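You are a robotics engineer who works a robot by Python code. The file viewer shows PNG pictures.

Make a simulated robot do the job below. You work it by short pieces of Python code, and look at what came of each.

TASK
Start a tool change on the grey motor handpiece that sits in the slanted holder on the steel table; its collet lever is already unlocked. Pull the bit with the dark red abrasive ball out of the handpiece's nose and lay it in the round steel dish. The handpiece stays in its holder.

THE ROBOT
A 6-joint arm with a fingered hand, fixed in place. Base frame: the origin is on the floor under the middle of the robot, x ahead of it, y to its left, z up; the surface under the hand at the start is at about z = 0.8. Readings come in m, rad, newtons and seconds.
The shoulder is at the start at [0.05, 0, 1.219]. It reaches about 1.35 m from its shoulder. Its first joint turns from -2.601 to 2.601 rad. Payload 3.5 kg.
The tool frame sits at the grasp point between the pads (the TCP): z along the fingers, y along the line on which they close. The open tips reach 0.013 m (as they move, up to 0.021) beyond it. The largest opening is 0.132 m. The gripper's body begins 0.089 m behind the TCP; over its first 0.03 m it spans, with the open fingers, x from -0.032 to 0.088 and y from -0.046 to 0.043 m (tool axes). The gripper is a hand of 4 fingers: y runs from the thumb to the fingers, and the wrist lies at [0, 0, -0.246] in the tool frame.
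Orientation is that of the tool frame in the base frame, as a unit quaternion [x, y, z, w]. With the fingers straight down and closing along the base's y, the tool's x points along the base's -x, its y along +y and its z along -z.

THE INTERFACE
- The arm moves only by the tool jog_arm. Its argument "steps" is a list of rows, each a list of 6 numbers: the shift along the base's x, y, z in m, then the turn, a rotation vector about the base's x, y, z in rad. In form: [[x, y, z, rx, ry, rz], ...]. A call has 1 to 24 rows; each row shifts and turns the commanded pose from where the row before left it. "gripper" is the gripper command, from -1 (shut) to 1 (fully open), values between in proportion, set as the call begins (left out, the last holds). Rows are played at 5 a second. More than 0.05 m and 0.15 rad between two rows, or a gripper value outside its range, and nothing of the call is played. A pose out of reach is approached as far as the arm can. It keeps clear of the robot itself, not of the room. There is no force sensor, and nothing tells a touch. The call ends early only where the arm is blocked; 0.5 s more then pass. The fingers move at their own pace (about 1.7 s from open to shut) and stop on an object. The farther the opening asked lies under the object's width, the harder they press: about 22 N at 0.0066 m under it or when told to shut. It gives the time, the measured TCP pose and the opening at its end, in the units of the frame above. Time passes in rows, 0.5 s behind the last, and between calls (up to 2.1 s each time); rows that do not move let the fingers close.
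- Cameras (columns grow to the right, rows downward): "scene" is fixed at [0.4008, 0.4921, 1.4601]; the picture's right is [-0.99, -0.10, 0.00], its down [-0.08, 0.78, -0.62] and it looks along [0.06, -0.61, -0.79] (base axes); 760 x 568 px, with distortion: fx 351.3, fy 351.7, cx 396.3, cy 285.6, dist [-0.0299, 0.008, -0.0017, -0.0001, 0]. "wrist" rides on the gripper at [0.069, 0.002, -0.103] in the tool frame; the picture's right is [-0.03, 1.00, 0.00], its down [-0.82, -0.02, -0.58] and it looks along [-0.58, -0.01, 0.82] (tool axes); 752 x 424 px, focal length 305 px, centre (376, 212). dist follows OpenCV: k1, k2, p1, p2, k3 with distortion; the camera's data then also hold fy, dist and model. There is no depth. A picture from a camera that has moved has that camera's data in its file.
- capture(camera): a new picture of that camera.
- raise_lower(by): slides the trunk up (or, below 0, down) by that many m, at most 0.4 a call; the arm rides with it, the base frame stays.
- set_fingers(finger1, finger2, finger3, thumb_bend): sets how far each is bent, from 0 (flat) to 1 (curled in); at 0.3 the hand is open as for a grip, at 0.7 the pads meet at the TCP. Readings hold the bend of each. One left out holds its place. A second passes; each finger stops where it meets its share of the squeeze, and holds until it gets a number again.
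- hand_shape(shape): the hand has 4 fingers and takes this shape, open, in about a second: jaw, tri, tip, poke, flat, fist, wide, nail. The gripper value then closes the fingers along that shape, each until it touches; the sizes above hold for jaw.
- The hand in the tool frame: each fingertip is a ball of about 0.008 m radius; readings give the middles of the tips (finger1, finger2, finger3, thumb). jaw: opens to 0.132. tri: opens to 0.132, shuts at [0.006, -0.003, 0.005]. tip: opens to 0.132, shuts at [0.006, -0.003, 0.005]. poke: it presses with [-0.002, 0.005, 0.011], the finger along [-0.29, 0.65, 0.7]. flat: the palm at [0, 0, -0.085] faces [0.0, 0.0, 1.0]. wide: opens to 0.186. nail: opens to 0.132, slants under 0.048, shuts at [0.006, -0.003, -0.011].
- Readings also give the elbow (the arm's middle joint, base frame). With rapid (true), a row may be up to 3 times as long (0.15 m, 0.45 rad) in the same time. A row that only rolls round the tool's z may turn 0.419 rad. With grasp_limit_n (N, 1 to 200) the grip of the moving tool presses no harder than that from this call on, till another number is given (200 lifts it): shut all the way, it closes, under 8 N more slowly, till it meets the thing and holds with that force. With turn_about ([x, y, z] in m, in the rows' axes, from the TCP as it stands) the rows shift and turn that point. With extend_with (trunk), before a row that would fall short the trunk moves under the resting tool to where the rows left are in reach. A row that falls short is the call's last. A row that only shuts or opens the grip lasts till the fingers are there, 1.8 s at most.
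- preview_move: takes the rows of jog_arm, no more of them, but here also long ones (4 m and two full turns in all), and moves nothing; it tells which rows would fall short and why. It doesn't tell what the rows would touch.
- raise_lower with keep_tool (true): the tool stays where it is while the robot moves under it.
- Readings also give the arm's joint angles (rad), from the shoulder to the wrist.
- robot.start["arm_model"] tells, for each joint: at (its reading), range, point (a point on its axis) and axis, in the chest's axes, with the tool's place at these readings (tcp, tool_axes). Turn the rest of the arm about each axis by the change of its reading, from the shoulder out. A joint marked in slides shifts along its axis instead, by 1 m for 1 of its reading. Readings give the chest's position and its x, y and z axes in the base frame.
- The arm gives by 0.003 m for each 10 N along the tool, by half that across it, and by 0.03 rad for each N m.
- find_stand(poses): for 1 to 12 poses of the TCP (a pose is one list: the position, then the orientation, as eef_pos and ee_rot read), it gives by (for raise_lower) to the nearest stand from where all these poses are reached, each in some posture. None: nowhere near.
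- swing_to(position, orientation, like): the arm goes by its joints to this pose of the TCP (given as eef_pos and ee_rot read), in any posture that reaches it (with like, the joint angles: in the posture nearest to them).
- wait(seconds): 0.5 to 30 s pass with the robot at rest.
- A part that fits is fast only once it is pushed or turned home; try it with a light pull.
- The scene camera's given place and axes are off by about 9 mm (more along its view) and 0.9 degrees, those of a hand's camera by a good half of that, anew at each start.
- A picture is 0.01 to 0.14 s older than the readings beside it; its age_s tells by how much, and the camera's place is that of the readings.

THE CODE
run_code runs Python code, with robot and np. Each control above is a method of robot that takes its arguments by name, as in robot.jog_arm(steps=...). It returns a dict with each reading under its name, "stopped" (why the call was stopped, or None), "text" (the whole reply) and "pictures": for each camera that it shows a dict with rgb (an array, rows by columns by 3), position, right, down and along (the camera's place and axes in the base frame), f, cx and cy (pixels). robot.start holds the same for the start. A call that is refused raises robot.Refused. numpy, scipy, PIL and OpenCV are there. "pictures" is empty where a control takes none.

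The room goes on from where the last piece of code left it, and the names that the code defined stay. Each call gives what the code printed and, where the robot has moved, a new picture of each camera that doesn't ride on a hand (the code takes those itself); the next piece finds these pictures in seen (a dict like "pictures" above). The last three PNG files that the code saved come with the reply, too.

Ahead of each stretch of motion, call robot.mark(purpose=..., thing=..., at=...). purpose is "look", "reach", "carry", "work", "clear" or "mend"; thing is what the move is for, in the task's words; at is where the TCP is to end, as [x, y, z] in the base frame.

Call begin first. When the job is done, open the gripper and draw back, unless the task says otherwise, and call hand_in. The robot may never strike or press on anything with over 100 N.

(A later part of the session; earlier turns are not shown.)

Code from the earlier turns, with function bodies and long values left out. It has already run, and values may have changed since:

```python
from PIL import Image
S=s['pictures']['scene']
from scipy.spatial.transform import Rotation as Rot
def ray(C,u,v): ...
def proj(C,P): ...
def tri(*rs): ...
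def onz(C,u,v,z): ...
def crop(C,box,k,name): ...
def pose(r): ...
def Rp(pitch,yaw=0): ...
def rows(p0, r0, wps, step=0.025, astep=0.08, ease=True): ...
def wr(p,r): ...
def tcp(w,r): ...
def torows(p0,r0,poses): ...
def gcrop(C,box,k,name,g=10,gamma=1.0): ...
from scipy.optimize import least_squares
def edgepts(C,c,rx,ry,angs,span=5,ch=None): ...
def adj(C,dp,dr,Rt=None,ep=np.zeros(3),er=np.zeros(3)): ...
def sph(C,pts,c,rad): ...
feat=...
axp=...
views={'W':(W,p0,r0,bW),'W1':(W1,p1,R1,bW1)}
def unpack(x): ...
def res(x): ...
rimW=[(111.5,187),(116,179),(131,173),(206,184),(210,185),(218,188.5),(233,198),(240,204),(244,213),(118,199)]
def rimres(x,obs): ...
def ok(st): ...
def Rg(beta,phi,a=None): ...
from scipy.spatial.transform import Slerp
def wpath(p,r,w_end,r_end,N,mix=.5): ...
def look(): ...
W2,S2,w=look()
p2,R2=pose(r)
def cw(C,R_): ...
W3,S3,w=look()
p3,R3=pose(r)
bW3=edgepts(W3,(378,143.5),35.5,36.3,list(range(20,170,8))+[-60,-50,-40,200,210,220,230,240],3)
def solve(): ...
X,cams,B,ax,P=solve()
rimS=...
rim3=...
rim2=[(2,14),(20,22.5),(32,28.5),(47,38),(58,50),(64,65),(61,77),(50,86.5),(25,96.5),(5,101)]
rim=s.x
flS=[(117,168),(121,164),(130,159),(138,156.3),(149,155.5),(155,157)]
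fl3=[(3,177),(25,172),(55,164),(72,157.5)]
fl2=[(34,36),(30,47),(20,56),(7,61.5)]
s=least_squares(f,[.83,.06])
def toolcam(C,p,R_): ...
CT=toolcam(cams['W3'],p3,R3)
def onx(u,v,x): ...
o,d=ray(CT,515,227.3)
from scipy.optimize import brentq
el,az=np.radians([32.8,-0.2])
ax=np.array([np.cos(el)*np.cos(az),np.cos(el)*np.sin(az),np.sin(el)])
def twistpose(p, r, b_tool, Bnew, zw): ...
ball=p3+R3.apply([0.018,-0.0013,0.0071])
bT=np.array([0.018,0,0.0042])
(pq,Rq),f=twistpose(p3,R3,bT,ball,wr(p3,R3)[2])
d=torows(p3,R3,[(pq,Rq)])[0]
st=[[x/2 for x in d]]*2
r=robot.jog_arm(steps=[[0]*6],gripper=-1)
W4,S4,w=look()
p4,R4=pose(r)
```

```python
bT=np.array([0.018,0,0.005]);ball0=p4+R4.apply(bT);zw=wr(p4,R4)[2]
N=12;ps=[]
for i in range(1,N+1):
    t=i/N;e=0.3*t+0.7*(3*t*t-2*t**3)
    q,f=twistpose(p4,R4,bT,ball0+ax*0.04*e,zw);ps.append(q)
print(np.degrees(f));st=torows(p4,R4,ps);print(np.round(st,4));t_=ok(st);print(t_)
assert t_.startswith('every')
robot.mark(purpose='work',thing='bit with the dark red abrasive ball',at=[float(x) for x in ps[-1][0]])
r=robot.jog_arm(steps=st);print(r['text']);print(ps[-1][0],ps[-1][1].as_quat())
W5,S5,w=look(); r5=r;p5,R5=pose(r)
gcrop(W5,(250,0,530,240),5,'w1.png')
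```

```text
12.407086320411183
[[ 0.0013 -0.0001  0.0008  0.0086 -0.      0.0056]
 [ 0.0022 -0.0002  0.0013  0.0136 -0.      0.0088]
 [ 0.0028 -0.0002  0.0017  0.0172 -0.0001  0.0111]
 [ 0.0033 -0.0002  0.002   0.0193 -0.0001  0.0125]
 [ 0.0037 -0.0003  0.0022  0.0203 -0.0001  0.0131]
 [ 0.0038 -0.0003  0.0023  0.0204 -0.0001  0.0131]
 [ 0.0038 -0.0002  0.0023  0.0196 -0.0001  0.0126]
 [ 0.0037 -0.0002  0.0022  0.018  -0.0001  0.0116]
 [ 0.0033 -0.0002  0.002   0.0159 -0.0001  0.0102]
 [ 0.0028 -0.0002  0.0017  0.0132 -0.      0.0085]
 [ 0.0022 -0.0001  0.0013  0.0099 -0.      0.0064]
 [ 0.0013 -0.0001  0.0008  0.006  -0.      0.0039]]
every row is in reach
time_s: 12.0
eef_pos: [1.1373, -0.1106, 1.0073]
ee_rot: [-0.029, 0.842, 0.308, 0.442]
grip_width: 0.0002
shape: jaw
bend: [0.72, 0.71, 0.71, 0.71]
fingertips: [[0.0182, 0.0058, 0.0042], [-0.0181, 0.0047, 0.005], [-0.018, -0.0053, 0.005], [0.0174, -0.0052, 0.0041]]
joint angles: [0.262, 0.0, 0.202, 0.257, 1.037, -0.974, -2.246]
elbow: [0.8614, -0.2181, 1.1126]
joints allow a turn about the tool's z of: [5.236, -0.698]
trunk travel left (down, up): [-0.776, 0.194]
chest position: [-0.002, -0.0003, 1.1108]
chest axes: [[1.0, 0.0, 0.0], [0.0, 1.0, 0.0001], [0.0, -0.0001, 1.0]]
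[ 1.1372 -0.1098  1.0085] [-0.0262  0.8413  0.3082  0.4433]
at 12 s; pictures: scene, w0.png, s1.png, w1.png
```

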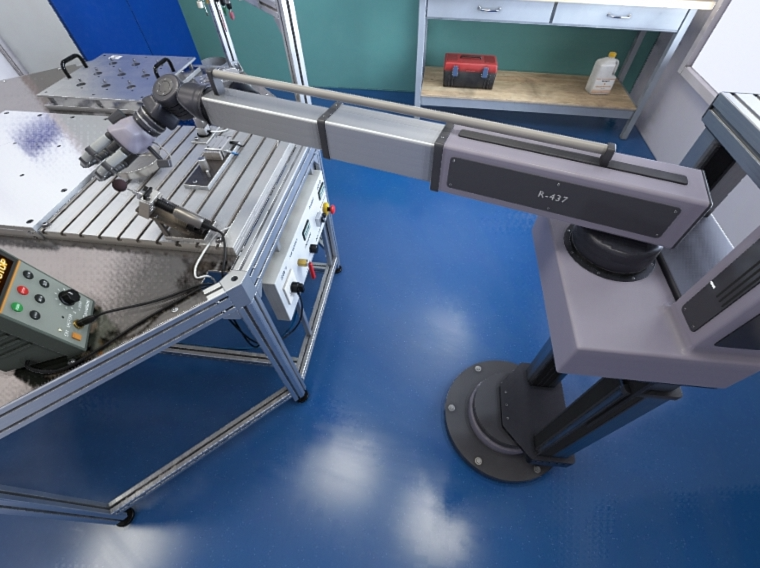

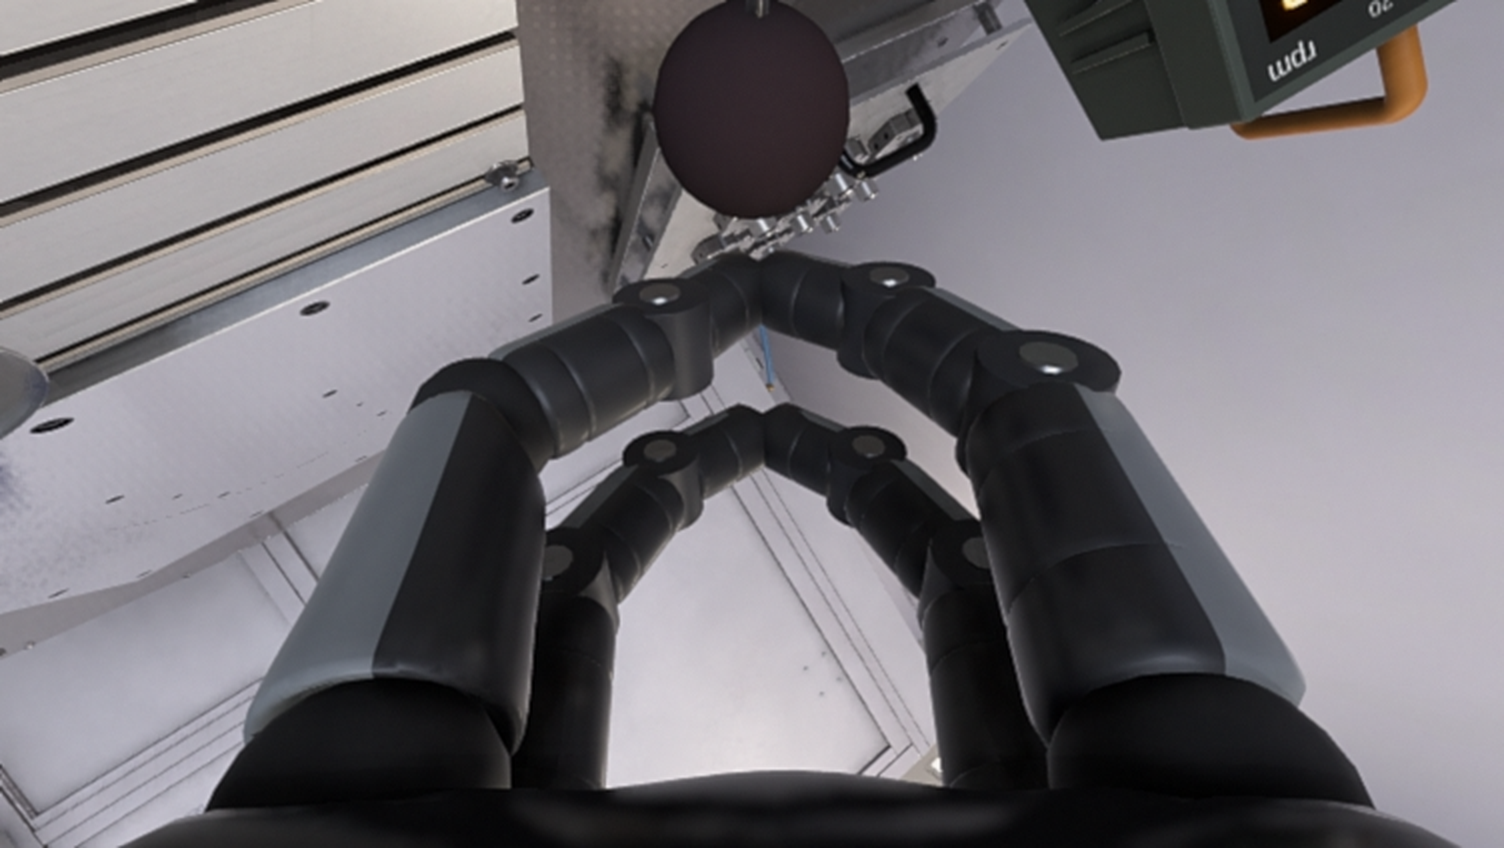

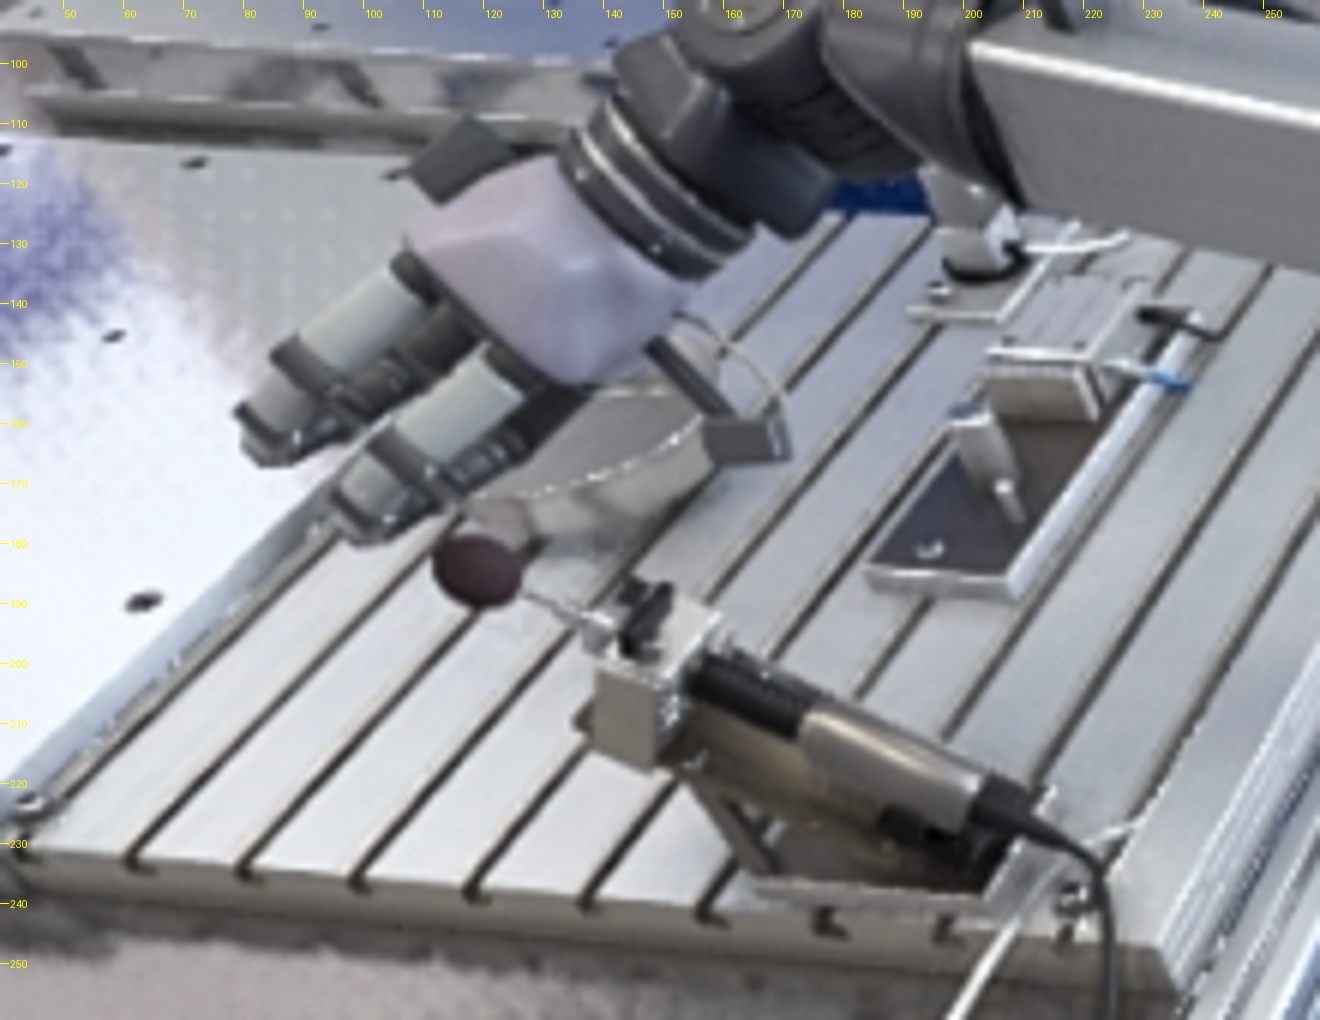

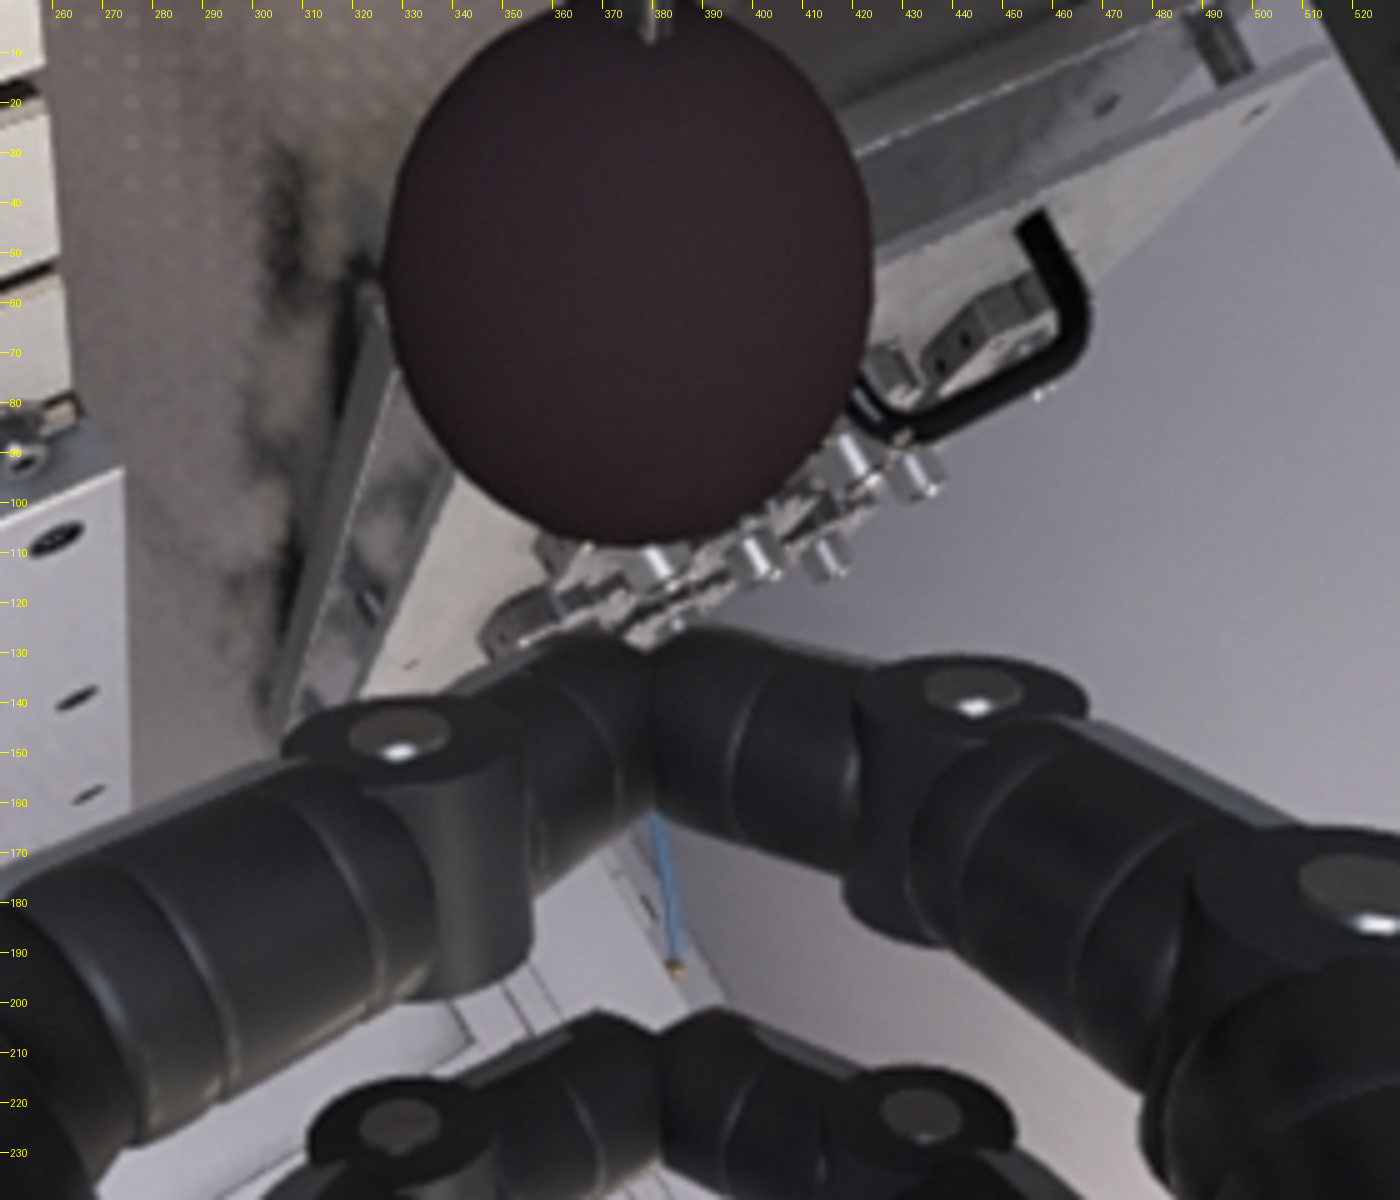

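```python
CT['position']=np.array([0.0668,-0.0012,-0.1075])
def ballfit(C,c,rx,ry,angs,x0):
    pts=edgepts(C,c,rx,ry,angs,3)
    s=least_squares(lambda x:sph(CT,pts,x,0.0142),x0,loss='soft_l1',x_scale=.001);return s.x,np.abs(s.fun).max()
b4=ballfit(W4,(380.3,146.5),36.3,37.2,list(range(25,160,8))+[-60,-50,-40,215,220,230,240],[.018,0,.005]);print(b4,p4+R4.apply(b4[0]))
b5=ballfit(W5,(375.3,53.5),48.8,55.5,list(range(-50,20,8))+list(range(110,230,8)),[.05,0,-.01]);print(b5,p5+R5.apply(b5[0]))
B4=p4+R4.apply(b4[0]);B5=p5+R5.apply(b5[0]);print((B5-B4)@ax,B5-B4-ax*((B5-B4)@ax))
Bn=B4+ax*((B5-B4)@ax)
bT=np.array([-0.0005,0,0.0065]);zw=wr(p5,R5)[2]
def solvephi(Bp,beta,b_tool,zw):
    def mk(ph):
        r_=Rg(beta,ph);return Bp-r_.apply(b_tool),r_
    ph=brentq(lambda ph:wr(*mk(ph))[2]-zw,1,70);return mk(ph),ph
(pg,Rgr),ph=solvephi(Bn,17,bT,zw);print(pg,ph)
N=8;w5=wr(p5,R5);wg=wr(pg,Rgr);sl=Slerp([0,1],Rot.concatenate([R5,Rgr]));ps=[]
for e in [0.02,0.08,0.2,0.38,0.58,0.78,0.93,1]:
    ps.append((tcp(w5+(wg-w5)*e,sl(e)),sl(e)));print(ps[-1][1].inv().apply(Bn-ps[-1][0]))
st=torows(p5,R5,ps);print(ok(st))
```

```text
(array([ 0.0185, -0.0009,  0.0042]), np.float64(0.32710218738677865)) [ 1.0956 -0.1039  0.9707]
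(array([ 0.0521, -0.0018, -0.0088]), np.float64(0.31694407990756535)) [ 1.0999 -0.1052  0.9704]
0.0034313462507576074 [ 0.0014 -0.0013 -0.0022]
[ 1.0936 -0.1068  0.9758] 28.579184768364517
[ 0.0505  0.0007 -0.0097]
[ 0.0474  0.0007 -0.0086]
[ 0.0413  0.0005 -0.0064]
[ 0.032   0.0004 -0.0033]
[ 0.0216  0.0002 -0.    ]
[0.0111 0.0001 0.0032]
[0.0032 0.     0.0055]
[-0.0005  0.      0.0065]
every row is in reach
at 12 s; pictures: scene
```

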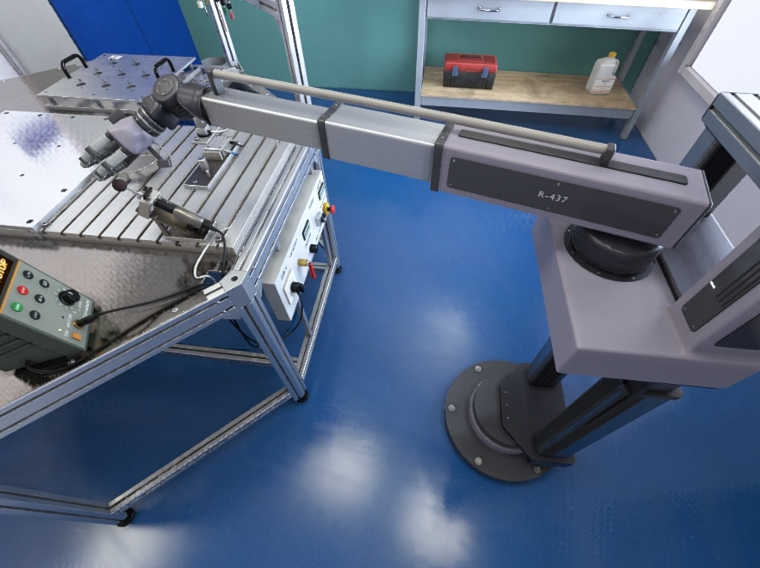

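```python
Bn=B5
(pg,Rgr),ph=solvephi(Bn,17,bT,zw);print(pg,ph)
wg=wr(pg,Rgr);sl=Slerp([0,1],Rot.concatenate([R5,Rgr]));ps=[]
for e in [0.01,0.05,0.14,0.32,0.54,0.76,0.92,1]: ps.append((tcp(w5+(wg-w5)*e,sl(e)),sl(e)))
st=torows(p5,R5,ps);t_=ok(st);assert t_.startswith('every')
robot.mark(purpose='mend',thing='bit with the dark red abrasive ball',at=[float(x) for x in pg])
r=robot.jog_arm(steps=st,gripper=-0.25);print(r['text'])
W6,S6,w=look(); r6=r;p6,R6=pose(r)
gcrop(W6,(250,20,530,260),5,'w1.png')
c=proj(CT,bT);print(c)
print(ballfit(W6,c,32.5,32.7,list(range(-50,230,8)),bT))
```

```text
[ 1.0949 -0.108   0.9736] 27.253420159897487
time_s: 13.9
eef_pos: [1.0966, -0.1074, 0.9748]
ee_rot: [-0.03, 0.881, 0.234, 0.41]
grip_width: 0.0491
shape: jaw
bend: [0.55, 0.55, 0.55, 0.55]
fingertips: [[0.0179, 0.0331, 0.0048], [-0.0177, 0.0327, 0.0059], [-0.0177, -0.0332, 0.0047], [0.0176, -0.0328, 0.0047]]
joint angles: [0.241, 0.0, 0.182, 0.236, 0.817, -0.946, -2.155]
elbow: [0.8266, -0.1901, 1.1093]
joints allow a turn about the tool's z of: [5.061, -0.698]
trunk travel left (down, up): [-0.776, 0.194]
chest position: [-0.002, -0.0002, 1.1108]
chest axes: [[1.0, 0.0, 0.0], [0.0, 1.0, 0.0], [0.0, 0.0, 1.0]]
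[383.1181 186.3955]
(array([-0.0015, -0.0009,  0.0087]), np.float64(4.258351575806656))
at 14 s; pictures: scene, w0.png, s1.png, w1.png
```

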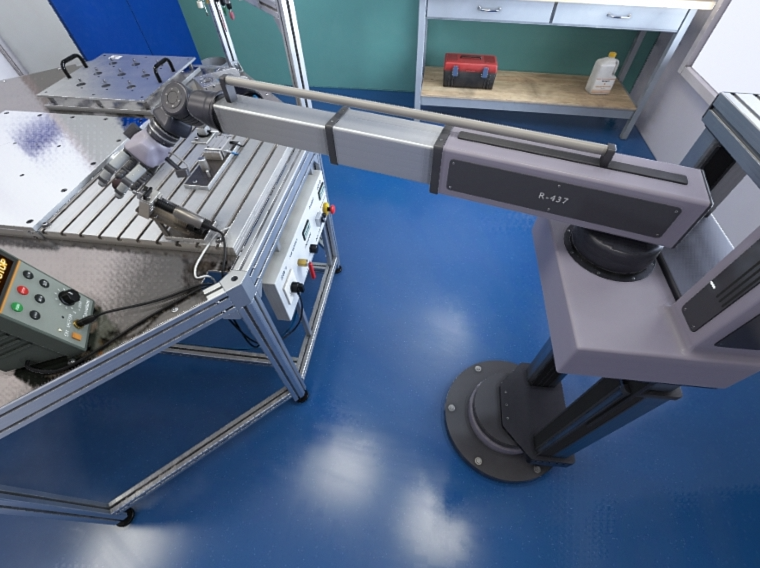

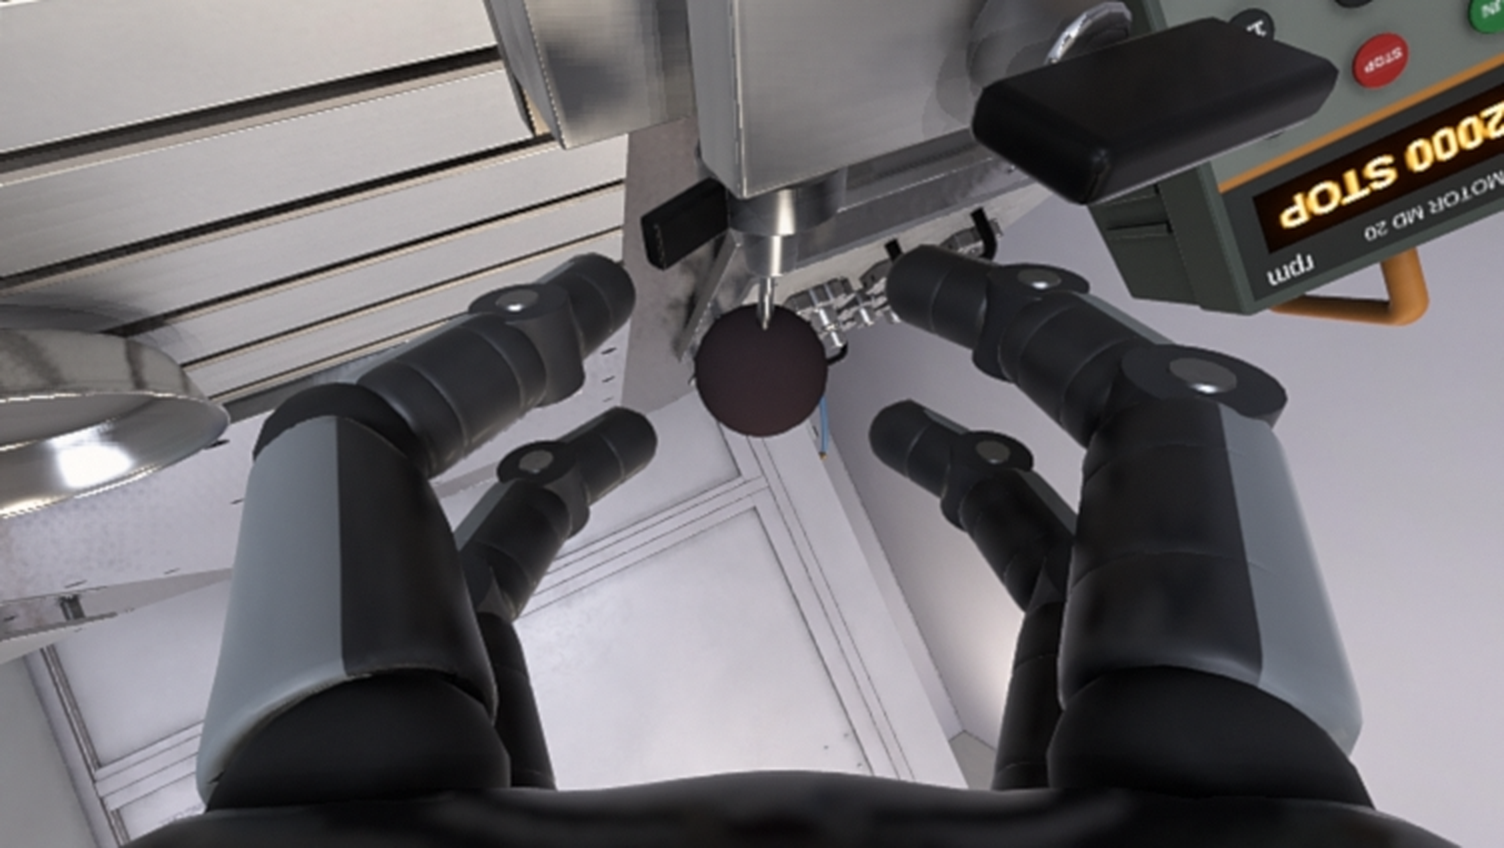

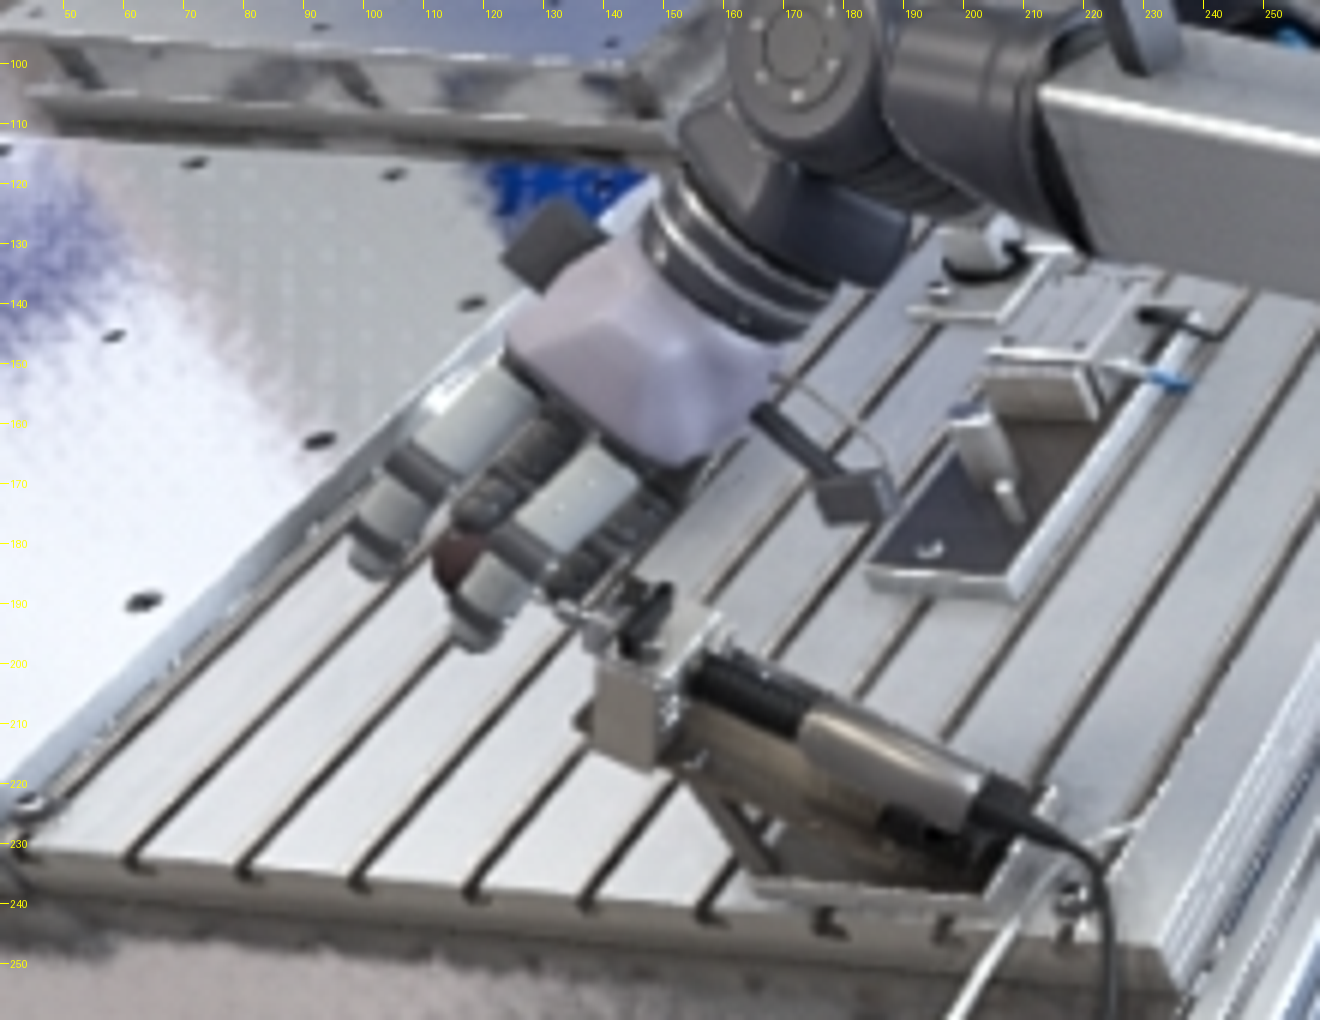

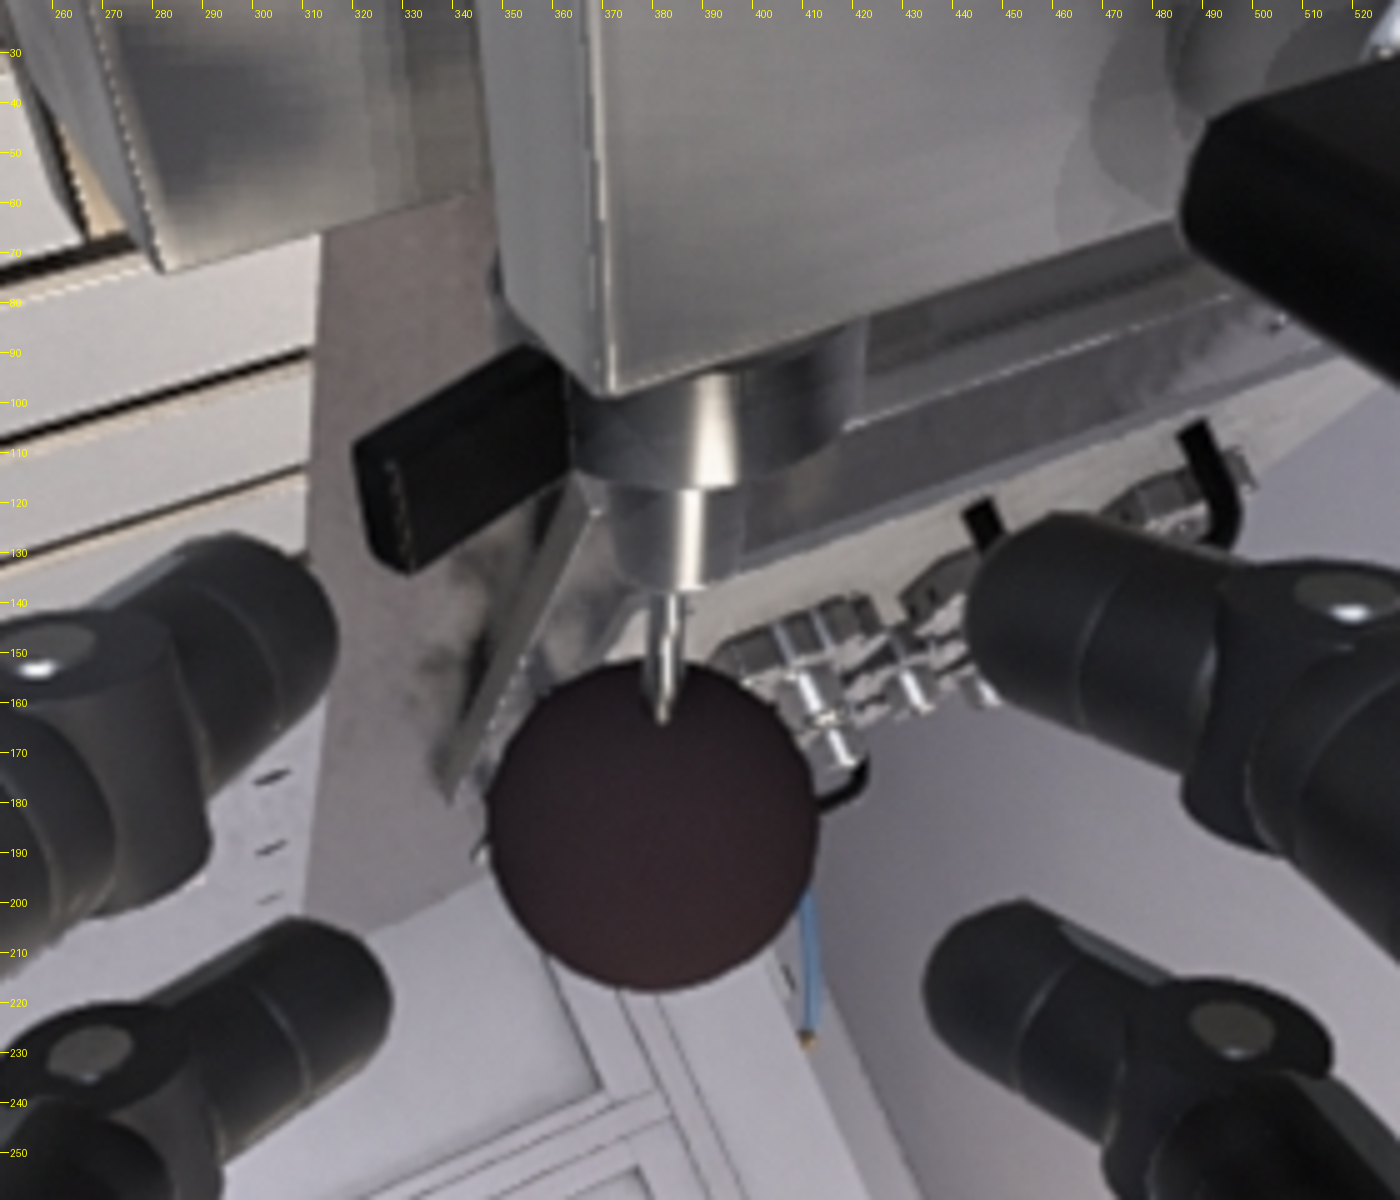

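```python
b6=ballfit(W6,(380.2,184.6),33.1,33.1,list(range(20,165,8))+[-65,-55,-45,-35,205,215,225,235],bT);print(b6,p6+R6.apply(b6[0]))
print('axis in tool',R4.inv().apply(ax),R6.inv().apply(ax))
for nm,C,R_ in(('W4',W4,R4),('W6',W6,R6)):
    Cc=cw(C,R_);print(nm,{k:np.round(proj(Cc,P[k]),1) for k in('bFL','pFL','lF','nose','col','h1','h2')},proj(Cc,B),proj(Cc,B+ax*.003))
def sball(C):
    pts=edgepts(C,(119.5,184.8),7.3,6.2,list(range(40,190,10)),2.5);return pts
for C in(S2,S5):
    g=C['rgb'][172:198,106:133].astype(float);m=np.clip((150-g[...,1])/90,0,1)*(g[...,0]-g[...,1]>4)
    yy,xx=np.mgrid[172:198,106:133];print((m*xx).sum()/m.sum(),(m*yy).sum()/m.sum(),m.sum())
print(proj(cams['S'],B),proj(cams['S'],B+ax*.003),proj(cams['S'],B+B5-B4))
a=gcrop(W4,(330,40,430,190),7,None,gamma=.7);b=gcrop(W6,(330,80,430,230),7,None,gamma=.7)
im=Image.new('RGB',(1400,1050));im.paste(a,(0,0));im.paste(b,(700,0));im.save('w1.png')
a=gcrop(S2,(105,172,160,207),20,None);b=gcrop(S5,(105,172,160,207),20,None)
im=Image.new('RGB',(1100,1400));im.paste(a,(0,0));im.paste(b,(0,700));im.save('s1.png')
```

```text
(array([ 0.001 , -0.0013,  0.0055]), np.float64(0.7491167229174969)) [ 1.1002 -0.106   0.9705]
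axis in tool [-0.9226 -0.0008  0.3858] [-0.9558  0.0017  0.294 ]
W4 {'bFL': array([350.1,  46.6]), 'pFL': array([253.9,  15.7]), 'lF': array([311.1,  90.9]), 'nose': array([378.3,  91.8]), 'col': array([377.6,  50.3]), 'h1': array([309.5, 115.5]), 'h2': array([216.9, 144.4])} [379.211  148.5872] [379.3151 153.9065]
W6 {'bFL': array([370.1, 103.6]), 'pFL': array([282. ,  79.4]), 'lF': array([330.3, 139.3]), 'nose': array([384.8, 135.1]), 'col': array([384.6, 100.5]), 'h1': array([304.1, 153. ]), 'h2': array([213.7, 184.9])} [385.0103 184.7289] [385.0514 189.5308]
120.08709730986384 185.06384921952838 133.82222222222222
119.15292868229719 184.51858508291804 136.01111111111112
[120.1816 185.2163] [118.7377 184.5469] [118.8726 184.8698]
at 14 s; pictures: w1.png, s1.png
```

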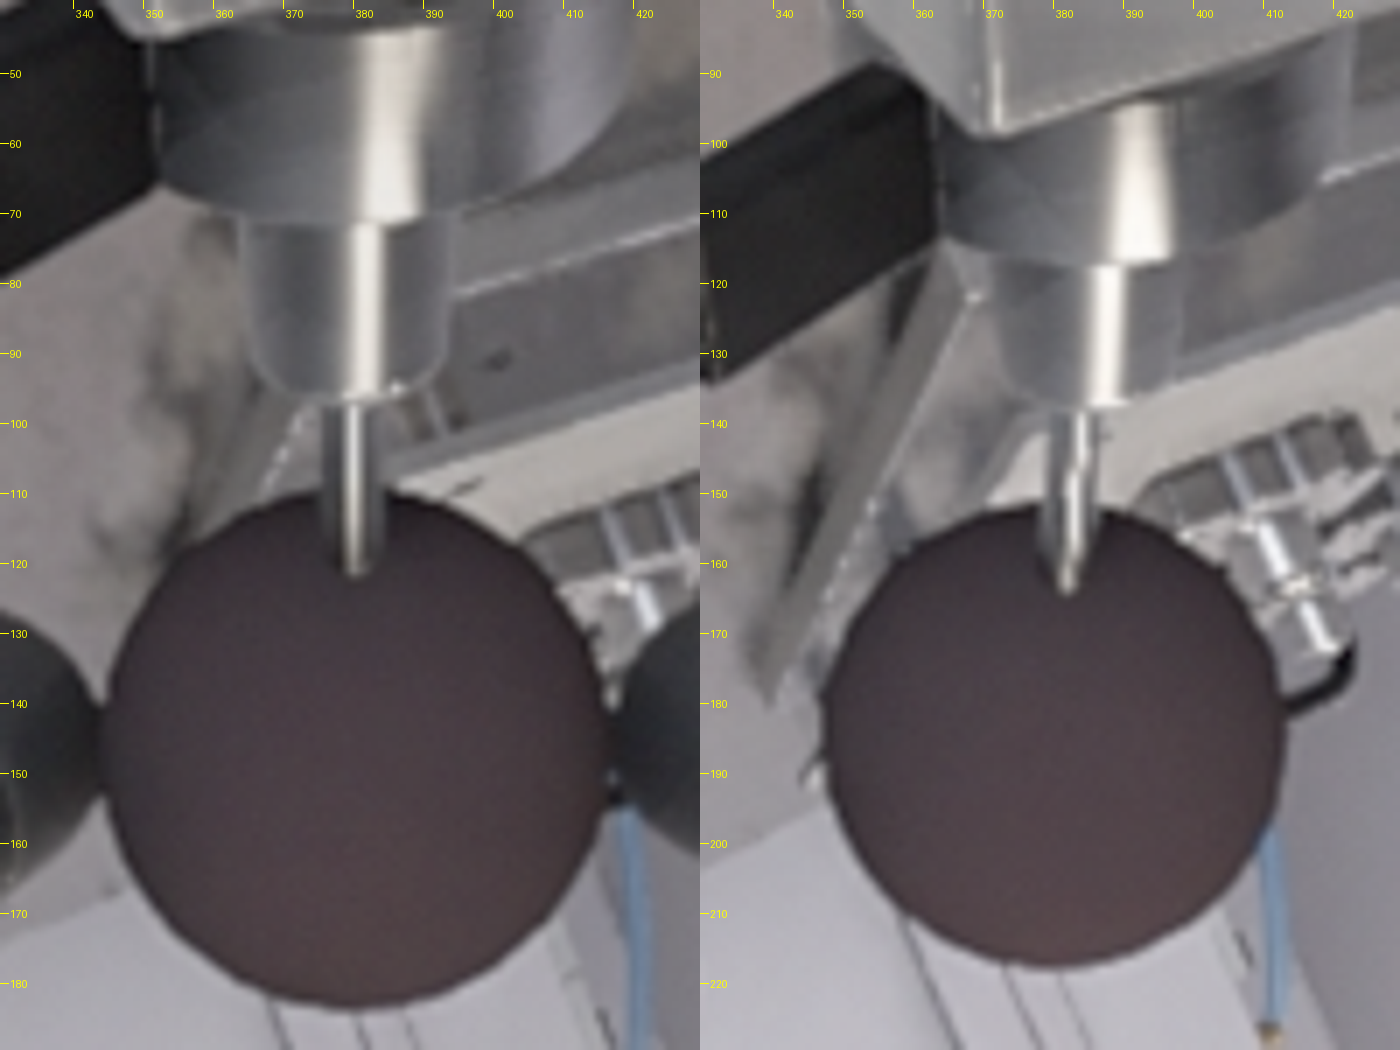

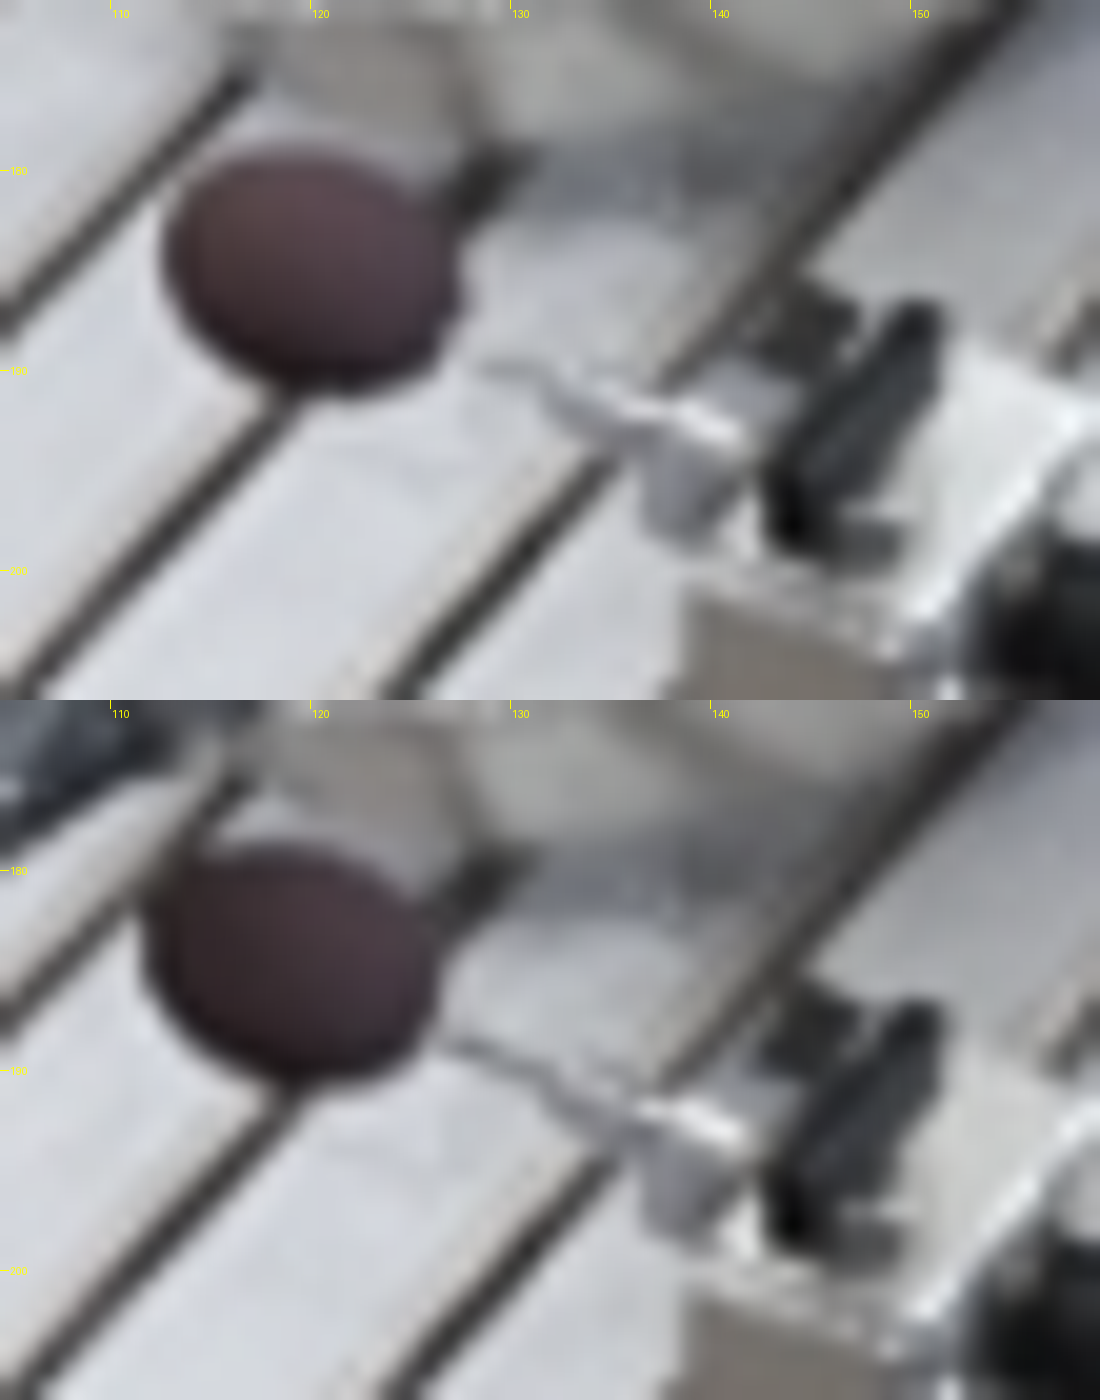

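```python
def relpos(R_,obs,b):
    # TCP position from the holder's corners, then the ball
    def f(p): return np.concatenate([proj(CT,R_.inv().apply(P[k]-p))-uv for k,uv in obs.items()])
    s=least_squares(f,[1.1,-.107,.98],x_scale=.001);return s.x,s.x+R_.apply(b),np.abs(s.fun).max()
q4=relpos(R4,{'bFL':(351.5,44.5),'pFL':(255.5,13.5),'lF':(313.5,88.5),'nose':(379.5,89.5)},b4[0]);print(q4,p4)
q6=relpos(R6,{'bFL':(371.5,98.5),'pFL':(282,74),'lF':(331,134.5),'nose':(385,131)},b6[0]);print(q6,p6)
dd=q6[1]-q4[1];off=dd-ax*(dd@ax);print(dd@ax,off,R6.inv().apply(off))
robot.mark(purpose='mend',thing='bit with the dark red abrasive ball',at=[float(x) for x in p6])
r=robot.jog_arm(steps=[[0]*6],gripper=-1);print(r['text'])
W7,S7,w=look(); r7=r;p7,R7=pose(r)
gcrop(W7,(250,20,530,260),5,'w1.png',gamma=.75)
```

```text
(array([ 1.1036, -0.1079,  0.9882]), array([ 1.0962, -0.1043,  0.971 ]), np.float64(0.8186508359894447)) [ 1.1029 -0.1075  0.9879]
(array([ 1.0965, -0.107 ,  0.975 ]), array([ 1.1001, -0.1056,  0.9707]), np.float64(0.5726535893166158)) [ 1.0966 -0.1074  0.9748]
0.0030958032720717317 [ 0.0013 -0.0013 -0.002 ] [ 0.0004 -0.0022  0.0014]
time_s: 16.2
eef_pos: [1.0975, -0.106, 0.9753]
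ee_rot: [-0.03, 0.881, 0.234, 0.41]
grip_width: 0.002
shape: jaw
bend: [0.71, 0.72, 0.71, 0.71]
fingertips: [[0.0173, 0.0065, 0.003], [-0.0184, 0.0035, 0.0043], [-0.0177, -0.0057, 0.004], [0.0204, -0.0037, 0.0018]]
joint angles: [0.239, 0.0, 0.182, 0.236, 0.819, -0.946, -2.155]
elbow: [0.8254, -0.1892, 1.1113]
joints allow a turn about the tool's z of: [5.061, -0.698]
trunk travel left (down, up): [-0.776, 0.194]
chest position: [-0.0016, -0.0001, 1.1107]
chest axes: [[1.0, 0.0, -0.0004], [0.0, 1.0, -0.0001], [0.0004, 0.0001, 1.0]]
at 16 s; pictures: scene, w0.png, s1.png, w1.png
```

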